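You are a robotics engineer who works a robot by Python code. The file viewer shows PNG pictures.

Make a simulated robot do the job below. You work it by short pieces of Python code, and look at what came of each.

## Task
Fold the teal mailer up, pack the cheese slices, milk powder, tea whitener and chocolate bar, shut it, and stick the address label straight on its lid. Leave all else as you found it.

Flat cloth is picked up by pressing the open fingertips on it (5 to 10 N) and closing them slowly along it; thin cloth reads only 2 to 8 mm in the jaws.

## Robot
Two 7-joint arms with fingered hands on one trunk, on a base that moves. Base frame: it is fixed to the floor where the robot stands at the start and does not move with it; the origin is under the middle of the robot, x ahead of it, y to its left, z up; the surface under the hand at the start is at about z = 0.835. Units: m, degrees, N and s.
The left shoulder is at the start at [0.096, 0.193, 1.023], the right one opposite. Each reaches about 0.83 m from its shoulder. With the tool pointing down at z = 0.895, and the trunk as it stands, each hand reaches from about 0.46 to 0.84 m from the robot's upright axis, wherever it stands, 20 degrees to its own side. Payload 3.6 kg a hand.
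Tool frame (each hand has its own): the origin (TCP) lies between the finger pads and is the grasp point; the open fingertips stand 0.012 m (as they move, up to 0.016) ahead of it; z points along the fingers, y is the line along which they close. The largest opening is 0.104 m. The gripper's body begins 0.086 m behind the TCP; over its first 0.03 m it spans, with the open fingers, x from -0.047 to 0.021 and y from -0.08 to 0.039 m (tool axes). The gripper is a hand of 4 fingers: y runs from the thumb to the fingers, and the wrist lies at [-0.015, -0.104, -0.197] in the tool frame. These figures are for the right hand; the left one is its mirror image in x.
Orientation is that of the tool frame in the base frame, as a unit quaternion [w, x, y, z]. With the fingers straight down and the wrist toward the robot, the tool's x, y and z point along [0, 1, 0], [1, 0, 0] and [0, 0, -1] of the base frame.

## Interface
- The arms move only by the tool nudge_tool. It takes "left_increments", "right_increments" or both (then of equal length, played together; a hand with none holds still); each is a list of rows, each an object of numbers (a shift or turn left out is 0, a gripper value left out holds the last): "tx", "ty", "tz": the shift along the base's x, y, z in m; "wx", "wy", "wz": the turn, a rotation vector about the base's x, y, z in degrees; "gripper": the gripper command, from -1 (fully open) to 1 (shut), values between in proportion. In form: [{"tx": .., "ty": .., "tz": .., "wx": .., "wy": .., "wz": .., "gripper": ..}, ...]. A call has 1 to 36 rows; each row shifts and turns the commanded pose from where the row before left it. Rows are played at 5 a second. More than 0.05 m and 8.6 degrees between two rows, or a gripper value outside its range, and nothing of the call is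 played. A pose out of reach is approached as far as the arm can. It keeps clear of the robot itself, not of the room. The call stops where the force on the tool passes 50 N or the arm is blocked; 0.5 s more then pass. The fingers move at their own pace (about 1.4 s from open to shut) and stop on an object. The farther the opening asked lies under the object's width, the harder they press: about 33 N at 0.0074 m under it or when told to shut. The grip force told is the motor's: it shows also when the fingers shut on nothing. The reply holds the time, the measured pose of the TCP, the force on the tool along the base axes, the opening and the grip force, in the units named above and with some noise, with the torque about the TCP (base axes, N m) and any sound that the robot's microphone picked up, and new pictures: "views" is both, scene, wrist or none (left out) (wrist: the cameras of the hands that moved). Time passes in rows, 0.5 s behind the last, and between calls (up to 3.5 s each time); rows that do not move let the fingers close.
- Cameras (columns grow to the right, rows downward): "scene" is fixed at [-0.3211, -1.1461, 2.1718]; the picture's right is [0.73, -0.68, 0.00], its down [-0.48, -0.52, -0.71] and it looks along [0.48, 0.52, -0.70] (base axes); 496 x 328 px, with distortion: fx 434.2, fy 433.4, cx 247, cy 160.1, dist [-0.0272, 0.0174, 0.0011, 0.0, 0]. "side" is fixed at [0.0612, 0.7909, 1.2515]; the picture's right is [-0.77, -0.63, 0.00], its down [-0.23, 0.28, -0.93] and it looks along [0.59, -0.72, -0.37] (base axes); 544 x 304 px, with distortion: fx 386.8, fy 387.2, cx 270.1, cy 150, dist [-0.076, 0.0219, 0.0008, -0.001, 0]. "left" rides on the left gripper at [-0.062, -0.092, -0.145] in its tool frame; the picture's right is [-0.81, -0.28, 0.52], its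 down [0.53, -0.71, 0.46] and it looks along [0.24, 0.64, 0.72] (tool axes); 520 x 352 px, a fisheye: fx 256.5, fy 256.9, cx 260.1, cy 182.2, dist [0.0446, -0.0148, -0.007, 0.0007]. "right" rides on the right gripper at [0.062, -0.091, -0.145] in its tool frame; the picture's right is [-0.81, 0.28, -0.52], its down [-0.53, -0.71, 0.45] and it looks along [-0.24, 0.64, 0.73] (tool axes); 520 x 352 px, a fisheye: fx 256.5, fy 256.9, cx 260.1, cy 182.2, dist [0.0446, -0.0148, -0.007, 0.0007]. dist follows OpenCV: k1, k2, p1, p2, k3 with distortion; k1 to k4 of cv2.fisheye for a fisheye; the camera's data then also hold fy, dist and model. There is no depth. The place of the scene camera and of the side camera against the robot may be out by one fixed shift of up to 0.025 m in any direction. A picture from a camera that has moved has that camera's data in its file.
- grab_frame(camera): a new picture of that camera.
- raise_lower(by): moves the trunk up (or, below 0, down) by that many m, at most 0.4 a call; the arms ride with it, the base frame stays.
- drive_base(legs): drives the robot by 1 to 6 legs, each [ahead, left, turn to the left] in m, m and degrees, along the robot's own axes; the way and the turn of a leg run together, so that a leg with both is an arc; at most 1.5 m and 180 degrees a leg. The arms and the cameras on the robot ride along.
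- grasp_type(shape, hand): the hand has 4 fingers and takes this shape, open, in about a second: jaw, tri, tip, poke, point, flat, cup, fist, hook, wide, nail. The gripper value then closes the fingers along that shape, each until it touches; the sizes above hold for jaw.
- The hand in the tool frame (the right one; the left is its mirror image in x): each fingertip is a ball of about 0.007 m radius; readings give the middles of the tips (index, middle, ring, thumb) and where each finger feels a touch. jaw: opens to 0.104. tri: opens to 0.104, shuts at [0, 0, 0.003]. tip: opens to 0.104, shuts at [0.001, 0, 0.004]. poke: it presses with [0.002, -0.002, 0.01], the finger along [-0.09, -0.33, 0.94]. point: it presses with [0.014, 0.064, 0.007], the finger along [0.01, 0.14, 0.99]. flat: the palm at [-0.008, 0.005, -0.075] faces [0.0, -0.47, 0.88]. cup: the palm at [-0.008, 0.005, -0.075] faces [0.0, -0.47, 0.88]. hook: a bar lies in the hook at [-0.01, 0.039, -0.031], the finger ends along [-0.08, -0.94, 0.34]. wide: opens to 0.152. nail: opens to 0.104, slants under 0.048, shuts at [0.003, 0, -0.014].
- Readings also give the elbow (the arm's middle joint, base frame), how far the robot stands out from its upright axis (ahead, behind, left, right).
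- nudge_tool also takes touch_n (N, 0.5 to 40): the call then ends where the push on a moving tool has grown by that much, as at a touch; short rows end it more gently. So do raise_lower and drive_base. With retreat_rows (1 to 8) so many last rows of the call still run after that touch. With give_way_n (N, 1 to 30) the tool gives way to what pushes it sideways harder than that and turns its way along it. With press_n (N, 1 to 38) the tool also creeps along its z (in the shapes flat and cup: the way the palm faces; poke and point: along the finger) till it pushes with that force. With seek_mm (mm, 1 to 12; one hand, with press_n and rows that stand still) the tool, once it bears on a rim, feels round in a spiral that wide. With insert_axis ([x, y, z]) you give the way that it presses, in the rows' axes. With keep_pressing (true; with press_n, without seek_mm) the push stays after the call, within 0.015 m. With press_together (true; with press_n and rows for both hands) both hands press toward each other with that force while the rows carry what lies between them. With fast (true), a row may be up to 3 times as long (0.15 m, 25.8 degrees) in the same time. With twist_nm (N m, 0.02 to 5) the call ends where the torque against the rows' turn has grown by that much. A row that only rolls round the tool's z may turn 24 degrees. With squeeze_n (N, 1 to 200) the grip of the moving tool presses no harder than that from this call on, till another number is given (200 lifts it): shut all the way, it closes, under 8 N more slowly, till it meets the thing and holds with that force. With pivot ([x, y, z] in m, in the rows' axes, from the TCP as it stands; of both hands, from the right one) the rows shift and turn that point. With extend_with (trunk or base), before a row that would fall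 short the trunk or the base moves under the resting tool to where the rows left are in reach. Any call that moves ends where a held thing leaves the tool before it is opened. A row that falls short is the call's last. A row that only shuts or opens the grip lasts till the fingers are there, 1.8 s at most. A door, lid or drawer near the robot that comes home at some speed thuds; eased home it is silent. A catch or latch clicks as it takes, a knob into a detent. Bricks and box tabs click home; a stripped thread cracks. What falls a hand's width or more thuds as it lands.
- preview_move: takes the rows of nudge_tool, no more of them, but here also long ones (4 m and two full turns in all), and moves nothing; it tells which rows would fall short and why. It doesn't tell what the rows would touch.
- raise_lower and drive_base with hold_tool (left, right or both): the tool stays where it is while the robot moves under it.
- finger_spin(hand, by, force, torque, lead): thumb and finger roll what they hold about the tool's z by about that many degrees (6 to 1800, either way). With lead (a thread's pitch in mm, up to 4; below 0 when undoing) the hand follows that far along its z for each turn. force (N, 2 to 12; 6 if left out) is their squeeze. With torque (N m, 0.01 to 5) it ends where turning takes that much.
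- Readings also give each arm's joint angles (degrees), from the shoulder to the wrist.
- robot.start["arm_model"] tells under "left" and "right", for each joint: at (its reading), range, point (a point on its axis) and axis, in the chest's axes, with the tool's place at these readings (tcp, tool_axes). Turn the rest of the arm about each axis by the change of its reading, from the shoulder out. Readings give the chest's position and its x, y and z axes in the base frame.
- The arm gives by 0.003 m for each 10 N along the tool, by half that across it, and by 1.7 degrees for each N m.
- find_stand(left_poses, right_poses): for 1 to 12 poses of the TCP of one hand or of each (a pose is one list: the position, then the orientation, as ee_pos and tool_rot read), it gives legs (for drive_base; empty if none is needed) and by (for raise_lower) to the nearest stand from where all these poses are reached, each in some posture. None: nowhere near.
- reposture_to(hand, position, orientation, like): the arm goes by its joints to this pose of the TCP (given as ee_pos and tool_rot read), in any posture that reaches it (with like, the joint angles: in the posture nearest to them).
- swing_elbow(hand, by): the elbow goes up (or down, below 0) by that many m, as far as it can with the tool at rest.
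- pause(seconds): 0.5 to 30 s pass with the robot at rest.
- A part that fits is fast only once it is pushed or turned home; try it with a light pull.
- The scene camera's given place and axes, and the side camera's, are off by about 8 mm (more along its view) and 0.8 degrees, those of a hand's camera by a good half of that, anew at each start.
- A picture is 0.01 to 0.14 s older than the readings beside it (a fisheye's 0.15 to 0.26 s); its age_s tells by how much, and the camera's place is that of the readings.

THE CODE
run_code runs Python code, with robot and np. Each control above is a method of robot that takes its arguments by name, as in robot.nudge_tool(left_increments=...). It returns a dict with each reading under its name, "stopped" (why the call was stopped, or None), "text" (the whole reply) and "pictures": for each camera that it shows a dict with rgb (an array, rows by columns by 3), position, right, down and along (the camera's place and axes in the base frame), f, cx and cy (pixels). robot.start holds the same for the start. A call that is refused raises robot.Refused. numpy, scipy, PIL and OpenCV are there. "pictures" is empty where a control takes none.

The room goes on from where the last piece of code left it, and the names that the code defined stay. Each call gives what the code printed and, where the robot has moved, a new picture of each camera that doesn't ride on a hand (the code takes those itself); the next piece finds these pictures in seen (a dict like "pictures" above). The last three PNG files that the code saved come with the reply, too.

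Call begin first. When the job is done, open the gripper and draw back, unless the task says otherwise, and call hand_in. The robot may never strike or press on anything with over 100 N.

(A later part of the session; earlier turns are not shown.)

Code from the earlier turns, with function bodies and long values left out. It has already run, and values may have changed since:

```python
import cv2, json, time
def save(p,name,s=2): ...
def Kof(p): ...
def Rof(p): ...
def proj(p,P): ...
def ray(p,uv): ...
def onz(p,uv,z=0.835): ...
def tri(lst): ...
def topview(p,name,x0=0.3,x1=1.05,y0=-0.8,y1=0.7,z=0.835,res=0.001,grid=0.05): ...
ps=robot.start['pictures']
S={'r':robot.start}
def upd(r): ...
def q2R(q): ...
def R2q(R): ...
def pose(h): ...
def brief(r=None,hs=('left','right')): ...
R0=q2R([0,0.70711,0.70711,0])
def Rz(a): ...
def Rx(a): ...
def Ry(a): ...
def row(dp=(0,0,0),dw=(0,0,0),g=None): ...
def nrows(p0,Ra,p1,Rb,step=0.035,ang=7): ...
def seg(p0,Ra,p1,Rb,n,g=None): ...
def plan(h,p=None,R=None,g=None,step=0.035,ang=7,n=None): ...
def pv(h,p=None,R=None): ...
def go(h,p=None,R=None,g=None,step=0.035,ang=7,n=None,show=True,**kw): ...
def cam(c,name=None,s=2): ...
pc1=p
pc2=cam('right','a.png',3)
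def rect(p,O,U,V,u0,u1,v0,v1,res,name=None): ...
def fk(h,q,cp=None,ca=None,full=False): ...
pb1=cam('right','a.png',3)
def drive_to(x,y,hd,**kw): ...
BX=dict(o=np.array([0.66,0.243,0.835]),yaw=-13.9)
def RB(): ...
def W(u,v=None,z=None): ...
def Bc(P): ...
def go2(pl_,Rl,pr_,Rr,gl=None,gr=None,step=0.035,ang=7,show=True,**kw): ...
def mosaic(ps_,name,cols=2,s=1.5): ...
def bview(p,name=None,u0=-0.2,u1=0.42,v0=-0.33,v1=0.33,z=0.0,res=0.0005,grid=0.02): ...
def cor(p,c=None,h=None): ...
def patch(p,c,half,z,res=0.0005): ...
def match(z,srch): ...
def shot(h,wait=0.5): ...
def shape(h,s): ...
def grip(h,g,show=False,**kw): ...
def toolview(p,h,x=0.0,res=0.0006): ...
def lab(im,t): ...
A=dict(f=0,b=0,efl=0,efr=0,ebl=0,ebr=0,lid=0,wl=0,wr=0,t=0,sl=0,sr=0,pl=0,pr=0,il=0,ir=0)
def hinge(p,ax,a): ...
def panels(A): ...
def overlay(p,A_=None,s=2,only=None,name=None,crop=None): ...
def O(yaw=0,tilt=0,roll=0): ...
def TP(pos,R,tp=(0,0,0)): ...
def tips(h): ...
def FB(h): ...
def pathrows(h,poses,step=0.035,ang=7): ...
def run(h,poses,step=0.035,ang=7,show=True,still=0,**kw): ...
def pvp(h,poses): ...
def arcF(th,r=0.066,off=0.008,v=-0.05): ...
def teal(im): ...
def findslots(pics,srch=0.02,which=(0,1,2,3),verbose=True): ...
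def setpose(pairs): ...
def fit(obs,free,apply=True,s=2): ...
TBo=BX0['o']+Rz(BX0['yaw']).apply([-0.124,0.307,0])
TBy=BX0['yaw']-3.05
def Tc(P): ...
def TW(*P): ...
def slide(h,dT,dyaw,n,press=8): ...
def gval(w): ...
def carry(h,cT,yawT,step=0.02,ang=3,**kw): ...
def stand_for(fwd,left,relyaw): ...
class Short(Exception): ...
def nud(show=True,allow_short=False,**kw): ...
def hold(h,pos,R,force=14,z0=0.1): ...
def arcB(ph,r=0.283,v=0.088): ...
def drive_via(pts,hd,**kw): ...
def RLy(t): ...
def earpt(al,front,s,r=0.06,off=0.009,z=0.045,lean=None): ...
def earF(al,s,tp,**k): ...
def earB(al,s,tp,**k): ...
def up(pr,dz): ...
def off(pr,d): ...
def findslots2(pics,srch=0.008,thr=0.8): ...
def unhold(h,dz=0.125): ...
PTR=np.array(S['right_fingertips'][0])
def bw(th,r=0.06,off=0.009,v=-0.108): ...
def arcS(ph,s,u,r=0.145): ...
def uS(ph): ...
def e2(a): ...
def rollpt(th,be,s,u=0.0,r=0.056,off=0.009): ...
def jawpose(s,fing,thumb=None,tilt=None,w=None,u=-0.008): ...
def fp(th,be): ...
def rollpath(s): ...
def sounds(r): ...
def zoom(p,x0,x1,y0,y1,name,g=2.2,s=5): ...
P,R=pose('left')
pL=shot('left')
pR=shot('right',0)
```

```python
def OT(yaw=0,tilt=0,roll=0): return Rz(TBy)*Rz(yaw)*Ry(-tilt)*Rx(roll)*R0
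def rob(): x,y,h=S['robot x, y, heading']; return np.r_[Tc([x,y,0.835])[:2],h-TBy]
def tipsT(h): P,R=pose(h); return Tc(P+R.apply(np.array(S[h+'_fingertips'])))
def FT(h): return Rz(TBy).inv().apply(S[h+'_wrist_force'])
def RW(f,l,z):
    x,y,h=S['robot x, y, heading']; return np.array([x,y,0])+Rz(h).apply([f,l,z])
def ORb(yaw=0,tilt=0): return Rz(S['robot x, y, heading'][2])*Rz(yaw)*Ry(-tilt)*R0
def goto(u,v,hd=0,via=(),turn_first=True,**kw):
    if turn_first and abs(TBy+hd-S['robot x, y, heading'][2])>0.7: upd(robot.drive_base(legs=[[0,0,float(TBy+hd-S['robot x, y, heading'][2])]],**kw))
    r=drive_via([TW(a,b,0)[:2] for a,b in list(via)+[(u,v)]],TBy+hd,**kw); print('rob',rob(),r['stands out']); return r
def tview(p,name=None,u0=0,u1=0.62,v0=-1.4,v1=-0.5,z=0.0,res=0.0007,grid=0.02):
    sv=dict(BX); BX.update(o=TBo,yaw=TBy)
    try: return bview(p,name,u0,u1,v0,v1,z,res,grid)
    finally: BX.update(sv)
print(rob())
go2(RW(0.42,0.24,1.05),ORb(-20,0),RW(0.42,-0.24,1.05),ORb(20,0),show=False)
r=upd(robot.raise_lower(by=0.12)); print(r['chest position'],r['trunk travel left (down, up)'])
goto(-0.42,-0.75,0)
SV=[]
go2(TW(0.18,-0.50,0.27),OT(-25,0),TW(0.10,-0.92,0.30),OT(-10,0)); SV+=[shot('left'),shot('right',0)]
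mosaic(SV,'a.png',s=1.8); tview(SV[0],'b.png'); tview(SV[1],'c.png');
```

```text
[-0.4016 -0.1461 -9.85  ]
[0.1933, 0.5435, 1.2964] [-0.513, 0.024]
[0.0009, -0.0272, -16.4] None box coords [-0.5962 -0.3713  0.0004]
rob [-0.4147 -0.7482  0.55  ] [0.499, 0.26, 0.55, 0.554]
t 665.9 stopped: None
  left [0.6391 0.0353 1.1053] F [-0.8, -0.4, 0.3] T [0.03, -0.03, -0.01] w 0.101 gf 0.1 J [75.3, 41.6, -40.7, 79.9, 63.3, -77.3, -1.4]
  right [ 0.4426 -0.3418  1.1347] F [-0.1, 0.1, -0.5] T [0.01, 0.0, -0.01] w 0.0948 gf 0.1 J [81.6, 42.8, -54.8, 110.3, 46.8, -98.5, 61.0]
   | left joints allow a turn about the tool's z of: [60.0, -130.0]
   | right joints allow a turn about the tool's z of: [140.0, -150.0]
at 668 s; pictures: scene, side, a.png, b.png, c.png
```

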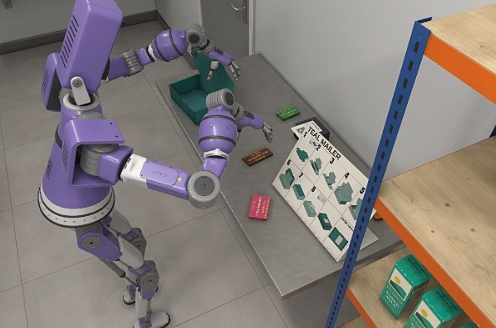

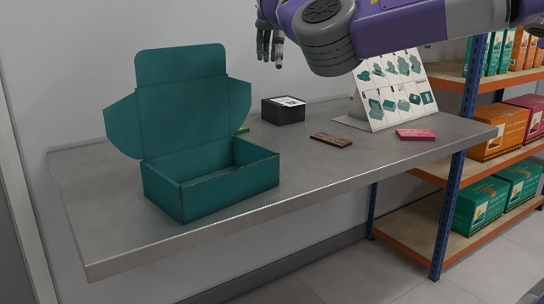

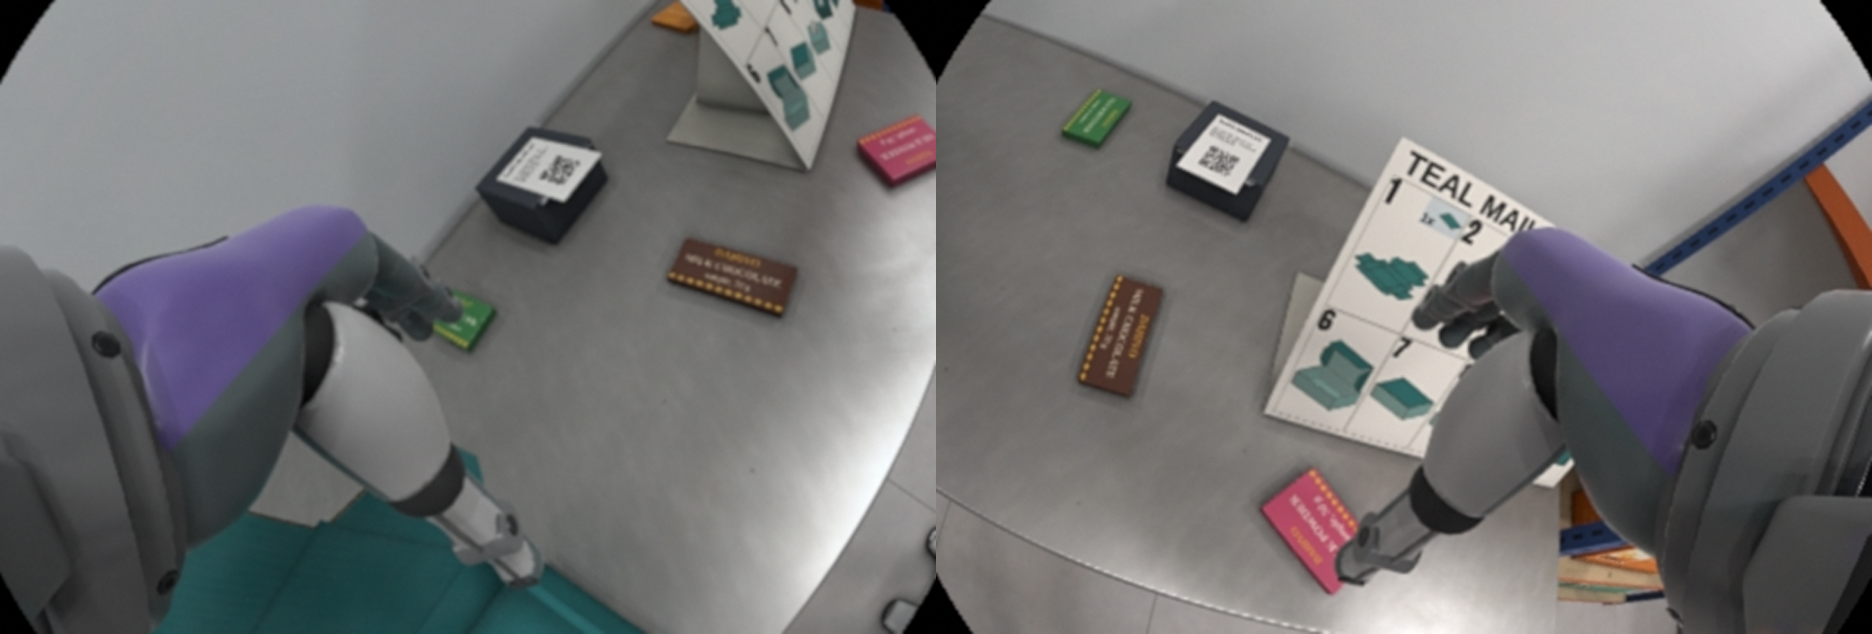

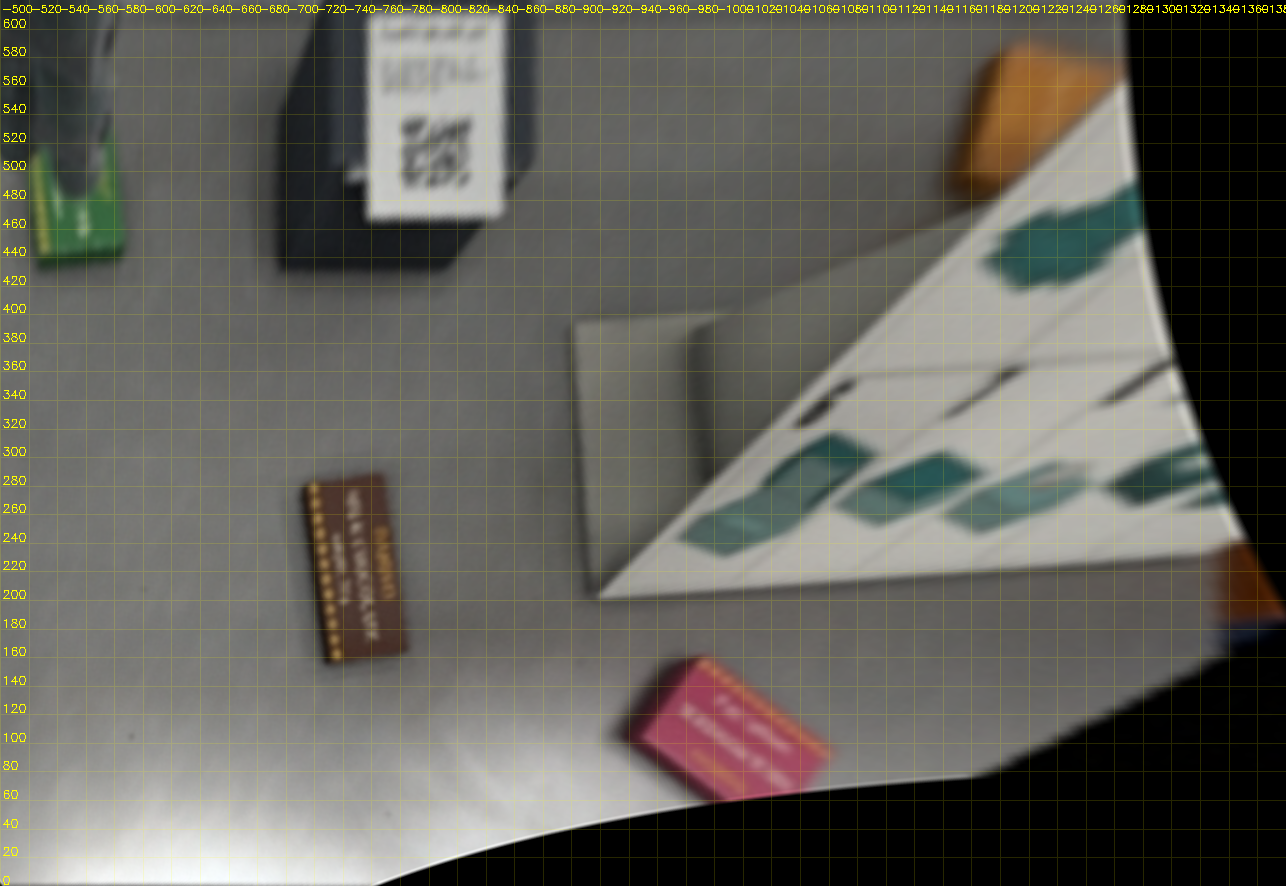

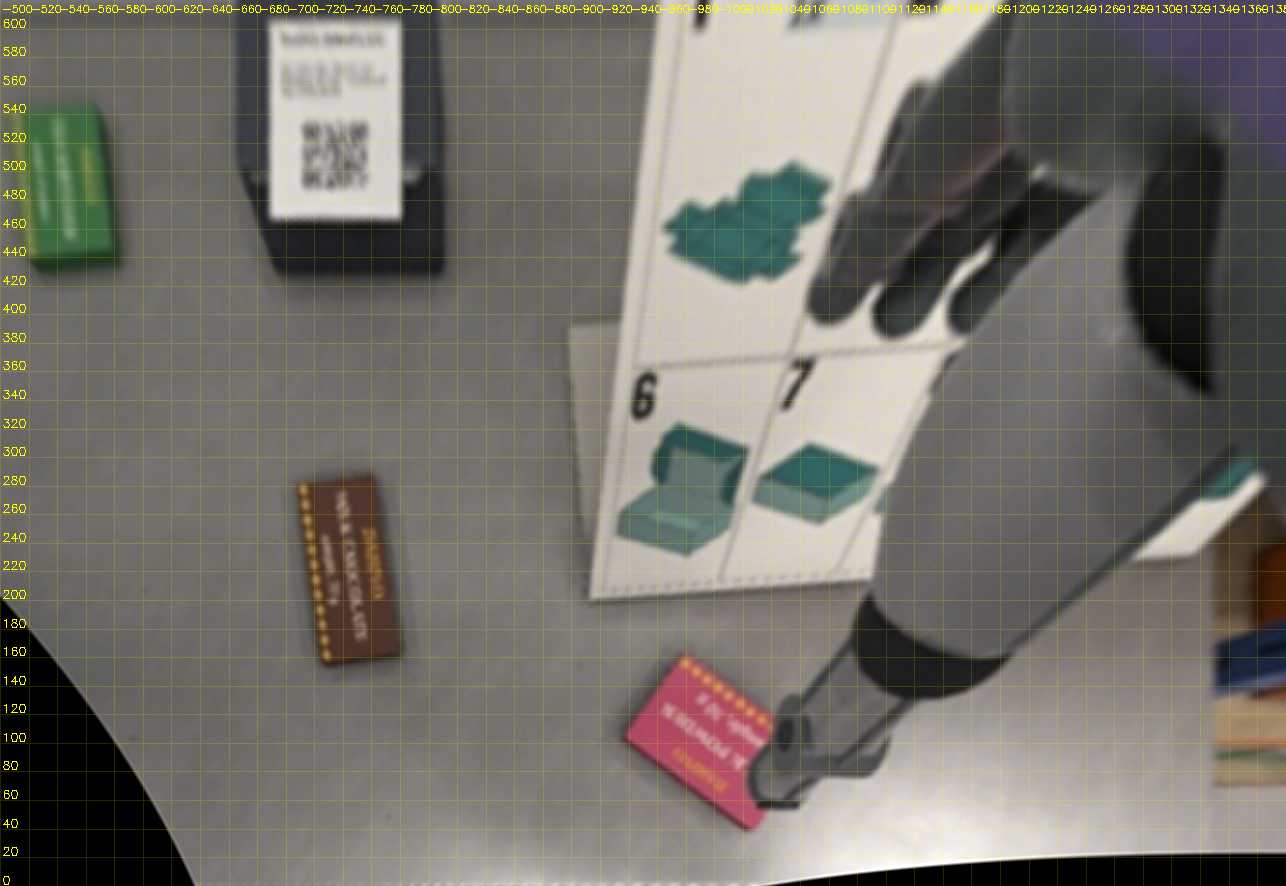

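```python
for p in (pb1,pc1,pc2): p['hand']='right'
qb,q1,q2=cor(pb1),cor(pc1),cor(pc2)
def tT(l): X,e=tri(l); print(Tc(X),np.array(e).ravel()); return Tc(X)
print('card TL'); tT([(SV[1],(258.9,76.1)),(qb,(280/3,952/3)),(q2,(268/3,52/3))])
print('card TR'); tT([(qb,(895/3,752/3)),(q1,(792/3,293/3))])
print('card BR',Tc(onz(q1,[(660/3,763/3)],0.837)))
print('cheese top corners'); print(Tc(onz(qb,[(556/3,678/3),(646/3,690/3),(653/3,783/3),(555/3,773/3)],0.85)))
tview(qb,'a.png',u0=0.34,u1=0.64,v0=-1.42,v1=-1.0,z=0.015,res=0.0004)
print('wall',Tc(onz(qb,[(20/3,663/3),(690/3,635/3)],0.835)))
print('rack posts'); 
sdc=cor(ps['side']); 
tT([(sdc,(437,225)),(q1,(1330/3,330/3))])
```

```text
card TL
[ 0.3495 -0.8989  0.2629] [-1.3 -1.2  0.4  0.8  2.   0.7]
card TR
[ 0.3747 -1.3062  0.2517] [ 11.6  -1.8 -14.2   2.3]
card BR [[ 0.2292 -1.3463  0.0024]]
cheese top corners
[[ 0.5694 -1.1793  0.0154]
 [ 0.548  -1.2654  0.0154]
 [ 0.4594 -1.2382  0.0154]
 [ 0.4838 -1.1516  0.0154]]
wall [[ 0.6144 -0.7308  0.0004]
 [ 0.6097 -1.3506  0.0004]]
rack posts
[-0.3536 -0.2872  0.1924] [     -55.8      -23.4 -1340894.9   700011.7]
at 668 s; pictures: a.png
```

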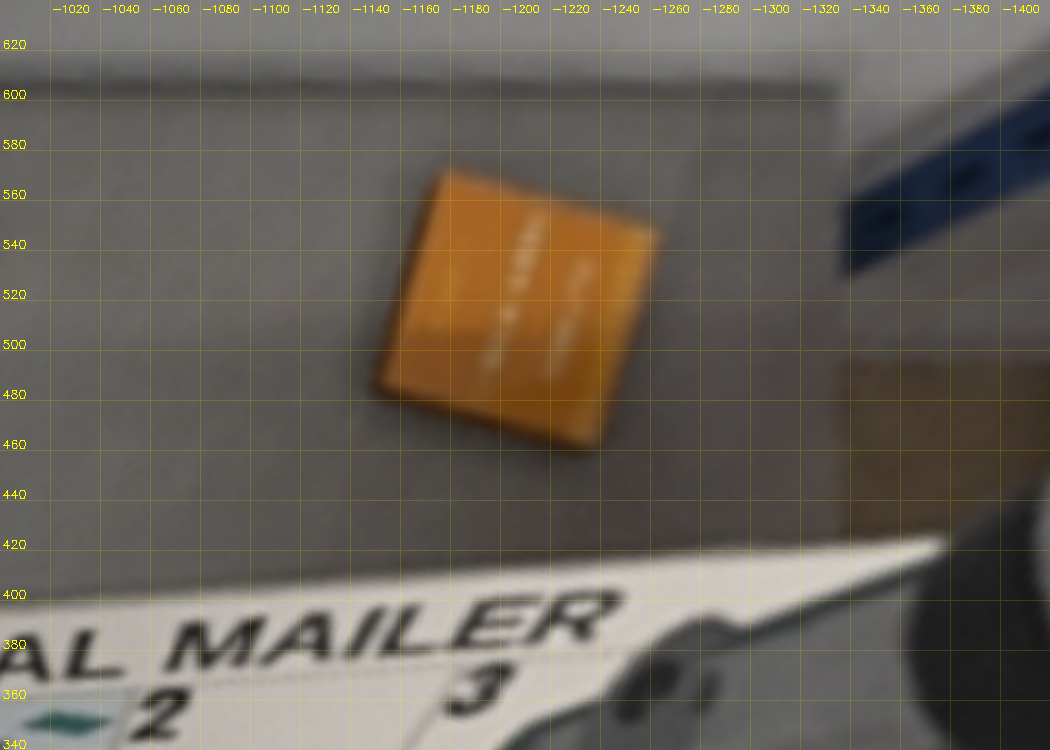

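```python
def TT(pos,R,tp=(0,0,0)): return TW(pos)-R.apply(tp)
run('left',[(TW(0.08,-0.60,0.25),OT(-35,0))],show=False)
r=upd(robot.raise_lower(by=-0.12)); print(r['chest position'])
p0=shot('left')
shape('right','point'); R=OT(0,25)
P=[(TT((0.16,-0.935,0.16),R,PTR),R),(TT((0.195,-0.935,0.045),R,PTR),R),(TT((0.226,-0.935,0.04),R,PTR),R)]
if pvp('right',P):
    run('right',P[:2],show=False); r=run('right',P[2:],step=0.002,touch_n=3,show=False); brief(r,['right']); print(tipsT('right')[0],FT('right'))
    p1=shot('left'); print(FT('right'))
    mosaic([p0,p1,cv2.absdiff(p0['rgb'],p1['rgb'])*3],'a.png',s=1.6)
```

```text
[0.0506, -0.0424, 1.1689]
right every row is in reach
t 681.4 stopped: None
  right [ 0.5    -0.3892  0.849 ] F [-0.7, -0.8, 1.6] T [-0.06, -0.07, 0.02] w 0.0001 gf 0.1 J [52.8, 45.6, -39.7, 113.5, 2.6, -57.3, 56.5]
   | right_touch: [[0.0099, 0.0684, 0.005], -, -, -]
   | right joints allow a turn about the tool's z of: [210.0, -50.0]
[ 0.2253 -0.9348  0.041 ] [-0.4364 -0.9693  1.6   ]
[-1.2144 -0.4747 -0.1   ]
at 682 s; pictures: scene, side, a.png
```

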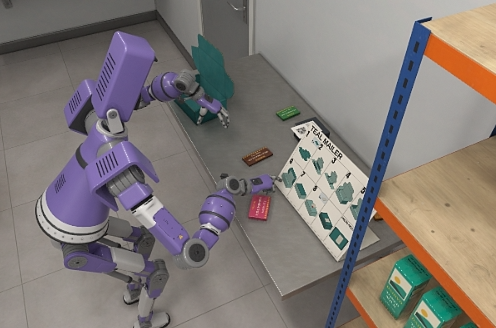

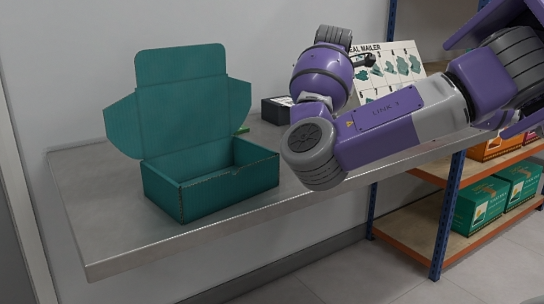

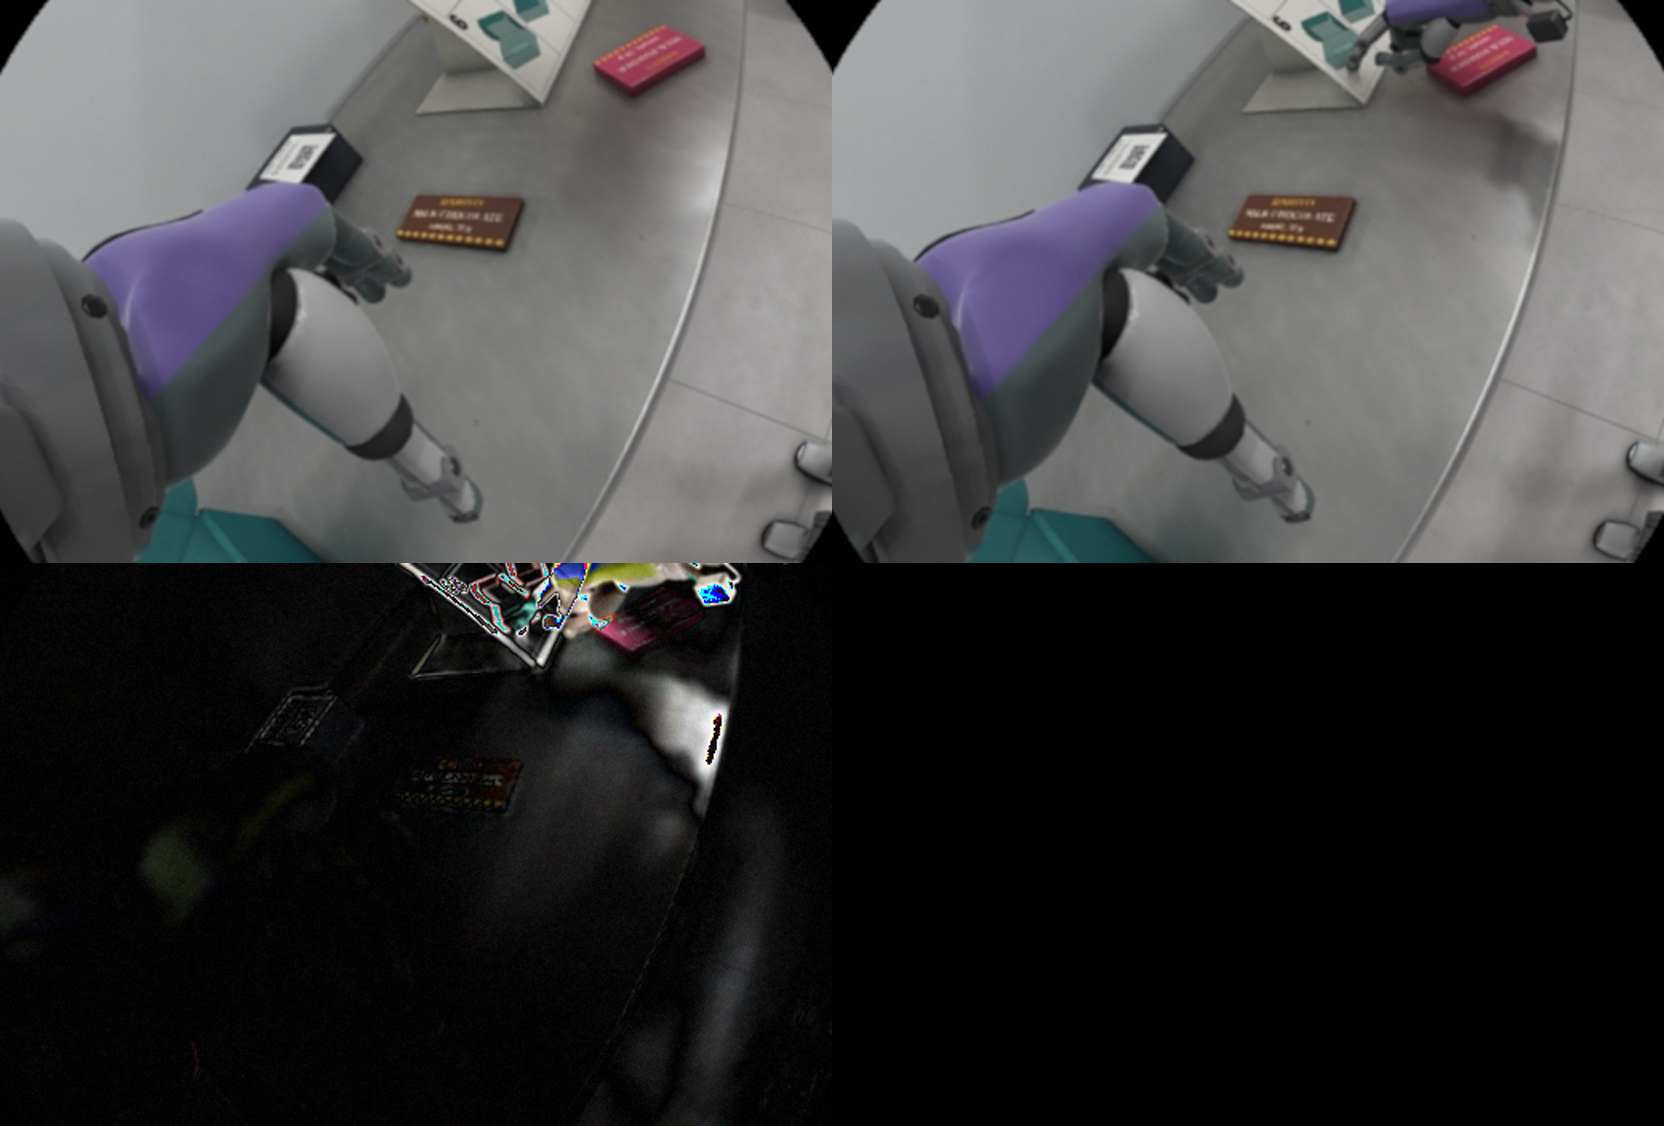

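```python
import inspect
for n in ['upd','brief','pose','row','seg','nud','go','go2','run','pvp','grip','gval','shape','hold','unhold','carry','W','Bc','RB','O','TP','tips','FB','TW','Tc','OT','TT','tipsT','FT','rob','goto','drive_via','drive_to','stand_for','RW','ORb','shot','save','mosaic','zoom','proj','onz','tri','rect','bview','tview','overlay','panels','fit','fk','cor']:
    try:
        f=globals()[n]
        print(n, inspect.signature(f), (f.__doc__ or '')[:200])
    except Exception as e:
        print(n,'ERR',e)
print(rob()); print(tipsT('right')); print(tipsT('left'))
print(list(S.keys()))
print(BX, A)
```

```text
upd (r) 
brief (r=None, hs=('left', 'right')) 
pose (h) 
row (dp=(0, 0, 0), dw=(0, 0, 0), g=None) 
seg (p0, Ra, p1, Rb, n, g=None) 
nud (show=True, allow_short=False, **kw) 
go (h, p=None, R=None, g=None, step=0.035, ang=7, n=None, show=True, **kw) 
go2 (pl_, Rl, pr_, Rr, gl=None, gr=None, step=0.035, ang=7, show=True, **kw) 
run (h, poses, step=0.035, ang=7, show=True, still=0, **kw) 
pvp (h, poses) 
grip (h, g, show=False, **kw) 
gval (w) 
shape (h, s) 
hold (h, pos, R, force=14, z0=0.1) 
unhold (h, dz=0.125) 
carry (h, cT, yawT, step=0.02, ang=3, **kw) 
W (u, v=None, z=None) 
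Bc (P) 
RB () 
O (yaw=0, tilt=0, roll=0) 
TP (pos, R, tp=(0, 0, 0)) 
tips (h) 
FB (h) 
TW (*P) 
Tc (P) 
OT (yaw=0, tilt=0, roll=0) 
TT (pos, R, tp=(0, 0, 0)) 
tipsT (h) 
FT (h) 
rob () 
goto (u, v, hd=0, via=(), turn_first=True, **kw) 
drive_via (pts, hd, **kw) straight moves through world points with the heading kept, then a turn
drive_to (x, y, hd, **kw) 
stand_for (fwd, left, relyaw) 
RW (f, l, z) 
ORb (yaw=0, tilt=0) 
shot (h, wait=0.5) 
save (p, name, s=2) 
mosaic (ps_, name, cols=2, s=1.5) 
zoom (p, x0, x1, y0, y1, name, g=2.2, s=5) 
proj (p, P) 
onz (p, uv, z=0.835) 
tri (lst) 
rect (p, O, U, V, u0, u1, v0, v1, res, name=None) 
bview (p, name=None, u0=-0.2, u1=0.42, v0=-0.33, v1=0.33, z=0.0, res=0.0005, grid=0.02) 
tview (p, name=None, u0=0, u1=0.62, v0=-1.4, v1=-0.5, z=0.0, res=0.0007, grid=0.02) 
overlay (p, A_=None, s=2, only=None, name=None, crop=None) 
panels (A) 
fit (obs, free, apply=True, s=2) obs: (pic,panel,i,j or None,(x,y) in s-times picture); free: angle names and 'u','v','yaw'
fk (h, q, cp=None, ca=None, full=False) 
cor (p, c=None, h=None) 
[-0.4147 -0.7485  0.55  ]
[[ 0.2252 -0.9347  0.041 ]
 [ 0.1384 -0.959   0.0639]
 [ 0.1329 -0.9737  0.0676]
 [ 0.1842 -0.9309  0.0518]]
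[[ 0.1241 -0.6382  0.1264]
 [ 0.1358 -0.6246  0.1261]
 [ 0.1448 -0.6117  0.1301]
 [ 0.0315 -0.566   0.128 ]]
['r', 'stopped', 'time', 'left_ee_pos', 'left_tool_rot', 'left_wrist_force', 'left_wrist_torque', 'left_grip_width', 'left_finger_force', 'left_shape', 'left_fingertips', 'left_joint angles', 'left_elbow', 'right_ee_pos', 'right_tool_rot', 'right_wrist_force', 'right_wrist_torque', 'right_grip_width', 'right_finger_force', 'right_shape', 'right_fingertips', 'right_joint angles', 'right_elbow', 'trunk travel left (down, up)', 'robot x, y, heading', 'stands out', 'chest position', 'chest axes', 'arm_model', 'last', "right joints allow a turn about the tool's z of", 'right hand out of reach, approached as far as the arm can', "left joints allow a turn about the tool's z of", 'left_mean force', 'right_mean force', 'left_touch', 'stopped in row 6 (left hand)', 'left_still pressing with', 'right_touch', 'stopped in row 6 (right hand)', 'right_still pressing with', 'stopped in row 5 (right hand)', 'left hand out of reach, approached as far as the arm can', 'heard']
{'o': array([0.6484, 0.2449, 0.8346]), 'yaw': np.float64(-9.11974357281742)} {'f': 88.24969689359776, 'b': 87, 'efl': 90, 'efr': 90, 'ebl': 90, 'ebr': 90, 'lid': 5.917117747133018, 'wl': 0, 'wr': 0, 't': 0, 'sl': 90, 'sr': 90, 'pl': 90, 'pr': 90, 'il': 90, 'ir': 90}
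at 682 s; pictures: none, as the robot has not moved
```

```python
p,R=pose('right')
print(Tc(p))
t=Tc(p)
r=run('right',[(TW(t[0]-0.04,t[1],t[2]+0.01),R),(TW(t[0]-0.08,t[1],t[2]+0.10),R)],step=0.03)
print(tipsT('right'))
```

```text
[ 0.1683 -0.9489  0.0144]
t 683.5 stopped: None
  right [ 0.4256 -0.3671  0.9482] F [0.1, -0.4, -0.5] T [-0.02, 0.01, 0.0] w 0.0001 gf 0.1 J [52.6, 56.8, -33.0, 138.6, 12.5, -75.3, 59.2]
   | right joints allow a turn about the tool's z of: [100.0, -250.0]
  tips [[-0.0647, -0.6334, 0.1405], [-0.1542, -0.6453, 0.163], [-0.1617, -0.6591, 0.1666], [-0.1049, -0.6239, 0.1511]] FB [ 0.2 -0.4 -0.5]
[[ 0.1476 -0.9355  0.1405]
 [ 0.0606 -0.9595  0.163 ]
 [ 0.0551 -0.9742  0.1666]
 [ 0.1065 -0.9316  0.1511]]
at 684 s; pictures: scene, side
```

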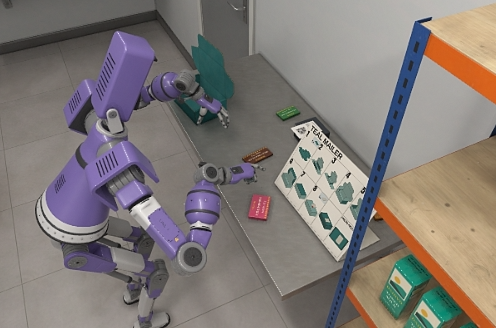

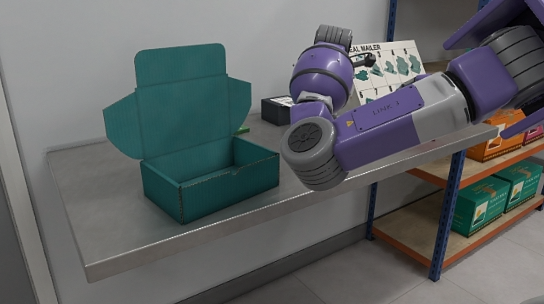

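```python
am=robot.start['arm_model']
print([j['range'] for j in am['right']['joints']] if 'joints' in am['right'] else am['right'])
run('right',[(TW(0.04,-0.95,0.14),OT(10,10))])
shape('right','jaw')
pr_=shot('right'); pl_=shot('left',0)
mosaic([pl_,pr_],'m.png')
tview(pl_,'a.png',0.0,0.45,-1.0,-0.55,z=0.01,res=0.0005)
tview(pr_,'b.png',0.0,0.45,-1.15,-0.65,z=0.012,res=0.0005)
```

```text
{'at': [135.54, 50.23, -44.38, 100.47, -104.7, 115.07, -140.23], 'range': [[-66.0, 170.0], [-23.0, 147.0], [-147.0, 147.0], [2.0, 144.0], [-164.0, 164.0], [-115.0, 115.0], [-172.0, 172.0]], 'point': [[0.02, -0.1246, 0.0], [0.02, -0.1926, 0.0], [0.0619, -0.2646, 0.0427], [0.1559, -0.4194, 0.1682], [0.1484, -0.3856, 0.2585], [0.1068, -0.2721, 0.4125], [0.1596, -0.2721, 0.3972]], 'axis': [[0.0, -1.0, 0.0], [0.7137, 0.0, -0.7005], [0.4481, -0.7687, 0.4565], [-0.884, -0.4571, 0.0979], [-0.2127, 0.5797, 0.7866], [-0.1784, 0.7685, -0.6145], [0.9603, -0.0001, -0.2789]], 'slides': [False, False, False, False, False, False, False], 'tcp': [0.3086, -0.2571, 0.3172], 'tool_axes': [[0.0, 1.0, -0.0002], [0.8007, 0.0001, 0.5991], [0.5991, -0.0002, -0.8007]]}
t 684.6 stopped: None
  right [ 0.3754 -0.3522  0.973 ] F [0.2, -0.7, 0.8] T [-0.02, 0.02, 0.03] w 0.0001 gf 0.0 J [61.4, 64.6, -27.7, 141.3, 45.8, -80.3, 49.1]
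   | right joints allow a turn about the tool's z of: [100.0, -230.0]
  tips [[-0.1137, -0.6158, 0.1494], [-0.1906, -0.6435, 0.1939], [-0.1943, -0.6584, 0.1989], [-0.1508, -0.6137, 0.1705]] FB [ 0.3 -0.7  0.8]
at 687 s; pictures: scene, side, m.png, a.png, b.png
```

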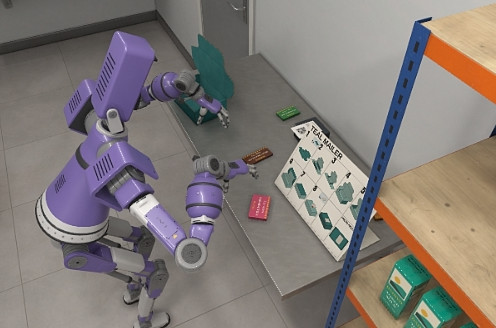

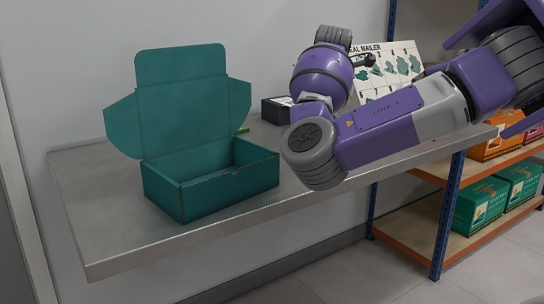

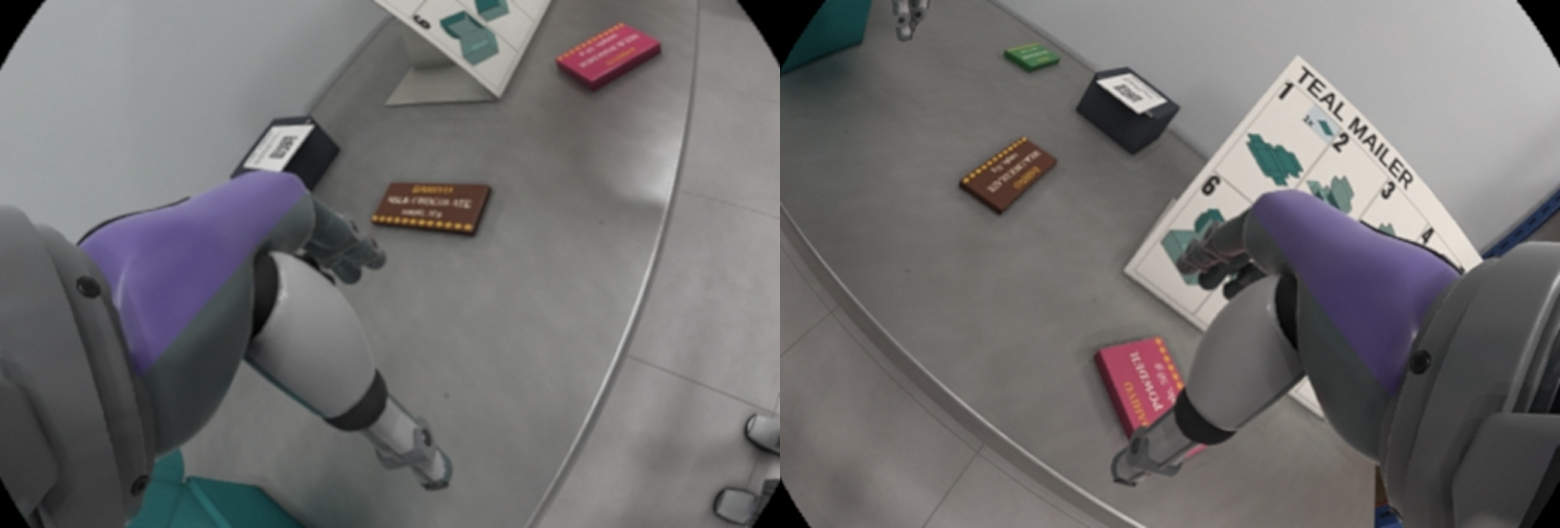

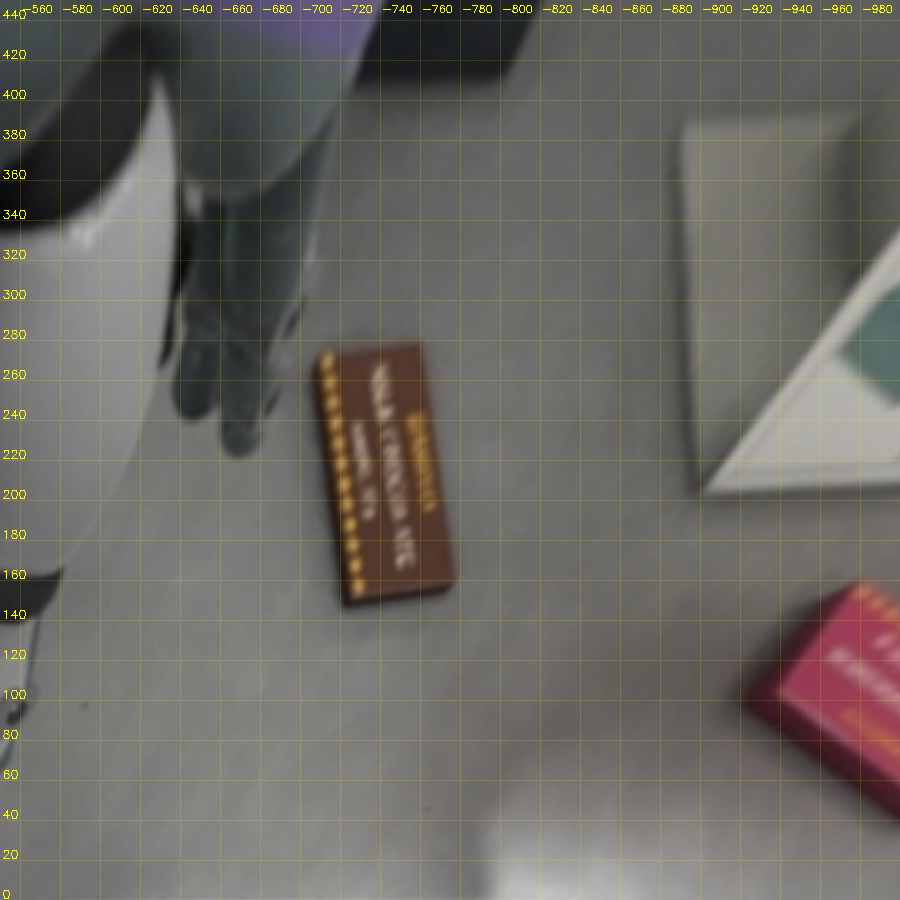

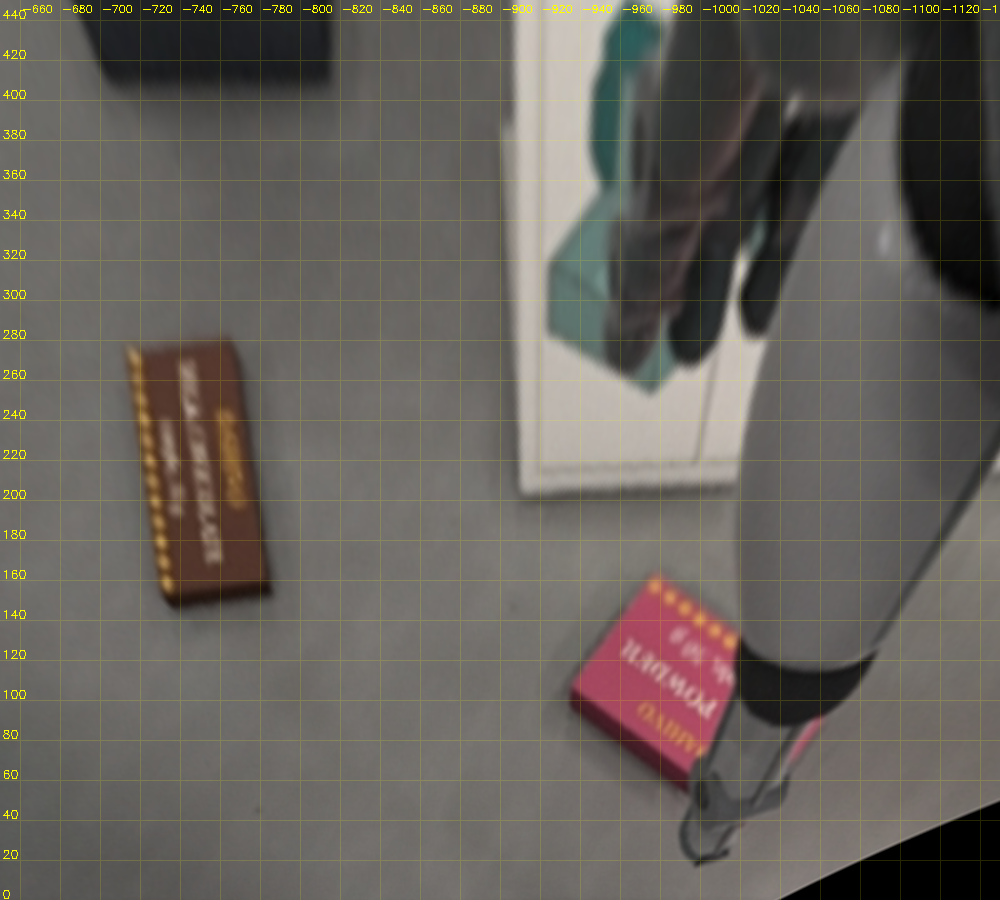

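```python
def tipsTool(h):
    p,R=pose(h); return R.inv().apply(np.array(S[h+'_fingertips'])-p).round(4)
CH=np.array([0.2165,-0.745]); Rc=OT(-82.7,0)
ok=pvp('left',[(TW(CH[0],CH[1],0.10),Rc),(TW(CH[0],CH[1],0.014),Rc)])
if ok:
    run('left',[(TW(0.15,-0.68,0.13),OT(-60,0)),(TW(CH[0],CH[1],0.06),Rc)])
    for w in (0.09,0.07,0.05,0.03,0.072):
        grip('left',gval(w),squeeze_n=8); print(w,S['left_grip_width'],tipsTool('left').tolist())
    pl_=shot('left'); pr_=shot('right',0); mosaic([pl_,pr_],'m.png')
    tview(pl_,'a.png',0.1,0.35,-0.87,-0.62,z=0.01,res=0.0003)
    print(tipsT('left'))
```

```text
left every row is in reach
t 691.1 stopped: None
  left [ 0.6043 -0.2087  0.8951] F [0.0, -0.2, -0.5] T [0.02, 0.0, 0.0] w 0.101 gf 0.1 J [96.3, 7.0, -44.7, 46.2, 75.2, -80.6, -57.3]
   | left joints allow a turn about the tool's z of: [10.0, -150.0]
  tips [[0.0219, -0.5122, 0.0571], [0.0398, -0.514, 0.0568], [0.0555, -0.514, 0.0609], [0.0282, -0.3949, 0.0583]] FB [ 0.  -0.2 -0.5]
0.09 0.0924 [[-0.6431, -0.1498, 0.8912], [-0.6267, -0.155, 0.8931], [-0.6111, -0.1592, 0.897], [-0.6202, -0.0544, 0.8927]]
0.07 0.0728 [[-0.6415, -0.1451, 0.8927], [-0.6247, -0.1471, 0.8929], [-0.6094, -0.1522, 0.896], [-0.6207, -0.0627, 0.8924]]
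0.05 0.0498 [[-0.6393, -0.1337, 0.8928], [-0.6224, -0.1373, 0.8934], [-0.6081, -0.1411, 0.8966], [-0.6233, -0.072, 0.8938]]
0.03 0.0301 [[-0.6372, -0.125, 0.8931], [-0.6213, -0.1286, 0.8926], [-0.6057, -0.1311, 0.897], [-0.6253, -0.0818, 0.8938]]
0.072 0.0716 [[-0.6423, -0.1458, 0.8927], [-0.6247, -0.1492, 0.8927], [-0.6086, -0.1515, 0.8968], [-0.621, -0.0613, 0.8935]]
[[ 0.2144 -0.7896  0.0563]
 [ 0.2322 -0.7878  0.0564]
 [ 0.2483 -0.7853  0.0605]
 [ 0.2102 -0.7027  0.0575]]
at 700 s; pictures: scene, side, m.png, a.png
```

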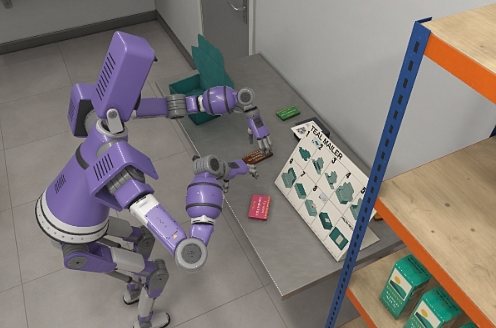

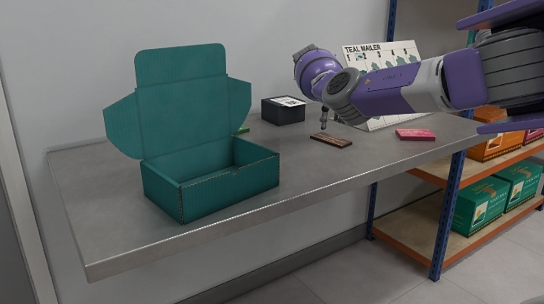

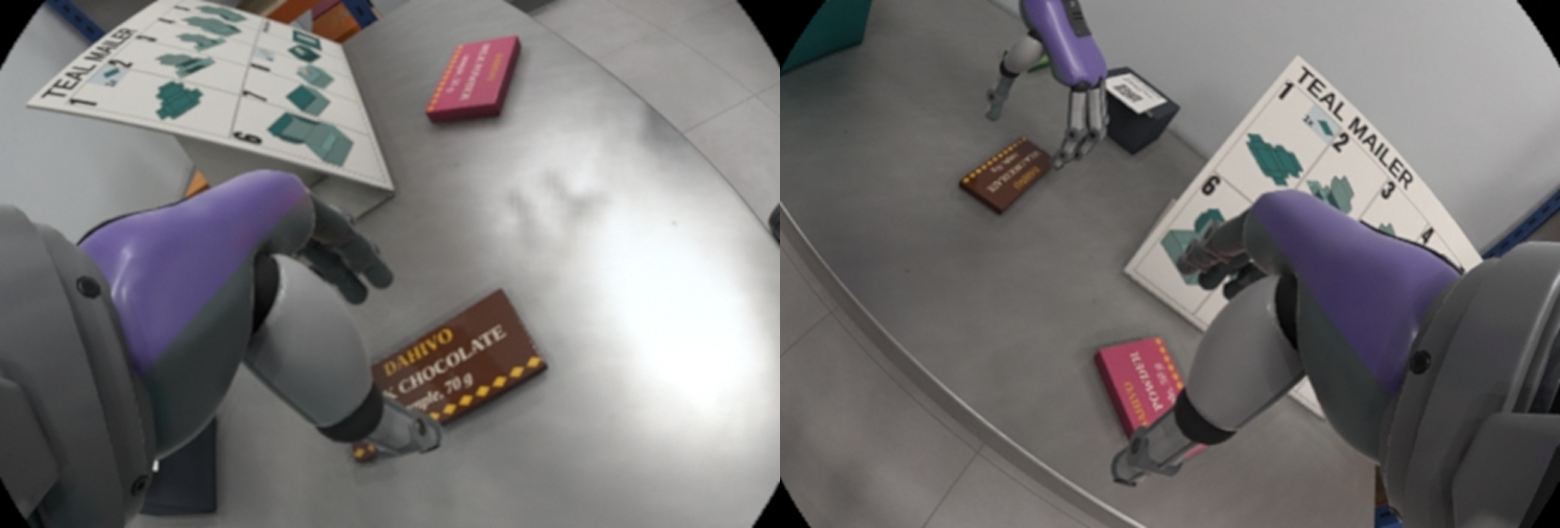

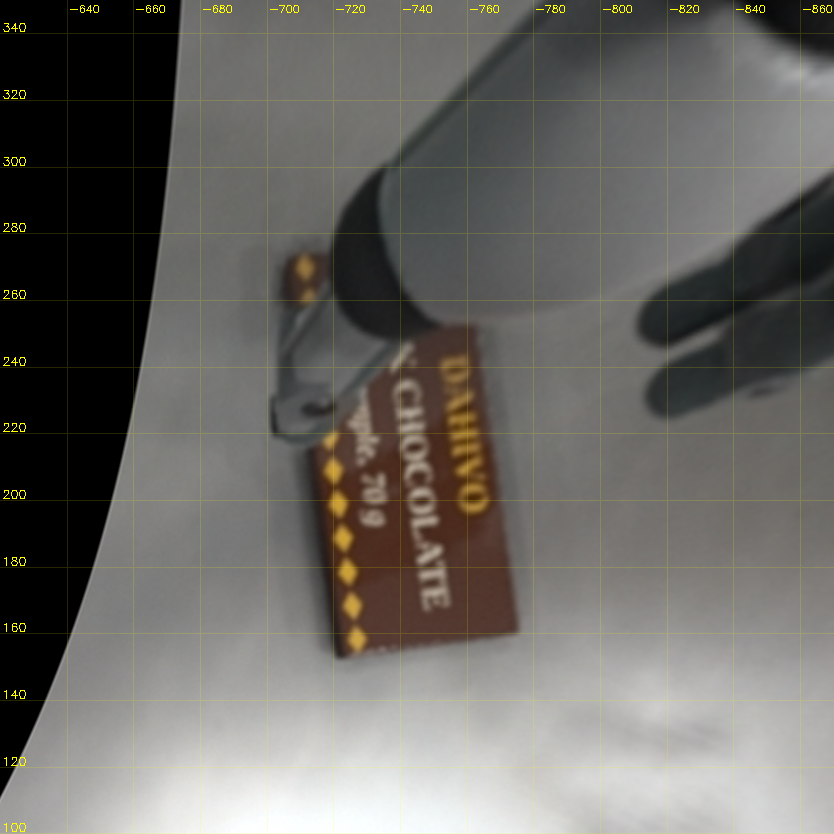

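```python
def tipsTool(h): return np.array(S[h+'_fingertips']).round(4)
print(tipsTool('left'))
def pick(h,uv,R,sq=10,z0=0.024,lift=0.03):
    run(h,[(TW(uv[0],uv[1],z0),R)],show=False)
    r=run(h,[(TW(uv[0],uv[1],0.008),R)],step=0.002,touch_n=2,show=False)
    print('touch',r['stopped'],Tc(pose(h)[0]),tipsT(h)[:,2],FT(h).round(1),S.get(h+'_touch') if h+'_touch' in r else None)
    if tipsT(h)[:,2].min()>0.0125: print('too high!'); return False
    nud(show=False,**{h+'_increments':[row((0,0,0.0012))]})
    r=grip(h,1,squeeze_n=sq); print('w',S[h+'_grip_width'],'gf',S[h+'_finger_force'],FT(h).round(1),tipsT(h).tolist())
    r=nud(**{h+'_increments':[row((0,0,0.005))]*int(lift/0.005)+[row()]*3})
    return True
pick('left',(0.214,-0.7435),Rc,sq=10)
pl_=shot('left'); pr_=shot('right',0); mosaic([pl_,pr_],'m.png')
```

```text
[[-0.0067  0.043   0.0039]
 [ 0.0112  0.0435  0.0038]
 [ 0.0275  0.0431 -0.0003]
 [ 0.0004 -0.0438  0.0029]]
STOP stopped in row 9 (left hand): the force on the tool changed by as much as was asked; the commanded pose now lies on the row's line, as far along as the tool got
touch stopped in row 9 (left hand): the force on the tool changed by as much as was asked; the commanded pose now lies on the row's line, as far along as the tool got [ 0.215  -0.7448  0.013 ] [0.0092 0.0094 0.014  0.0099] [-0.6  0.5  0.8] [None, [0.0076, 0.043, 0.012], None, None]
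w 0.0489 gf 10.0 [-0.7 -0.3  0.4] [[0.21031495591174745, -0.7752002455639121, 0.00842066069882763], [0.22840823545590386, -0.7732139246246416, 0.009628039870101966], [0.24446190652318722, -0.7686516106810604, 0.013623654559192231], [0.20769214372903902, -0.7097084442153385, 0.009462203963992775]]
t 710.1 stopped: None
  left [ 0.603  -0.2058  0.8773] F [0.6, -0.8, -1.0] T [0.0, 0.02, 0.01] w 0.0485 gf 9.4 J [94.0, 7.3, -44.0, 46.9, 74.1, -79.4, -58.3]
   | left_touch: [[-0.0064, 0.0253, 0.0038], [0.011, 0.0249, 0.0036], [0.028, 0.0247, 0.0032], [-0.0002, -0.0292, 0.0019]]
   | left joints allow a turn about the tool's z of: [10.0, -160.0]
at 712 s; pictures: scene, side, m.png
```

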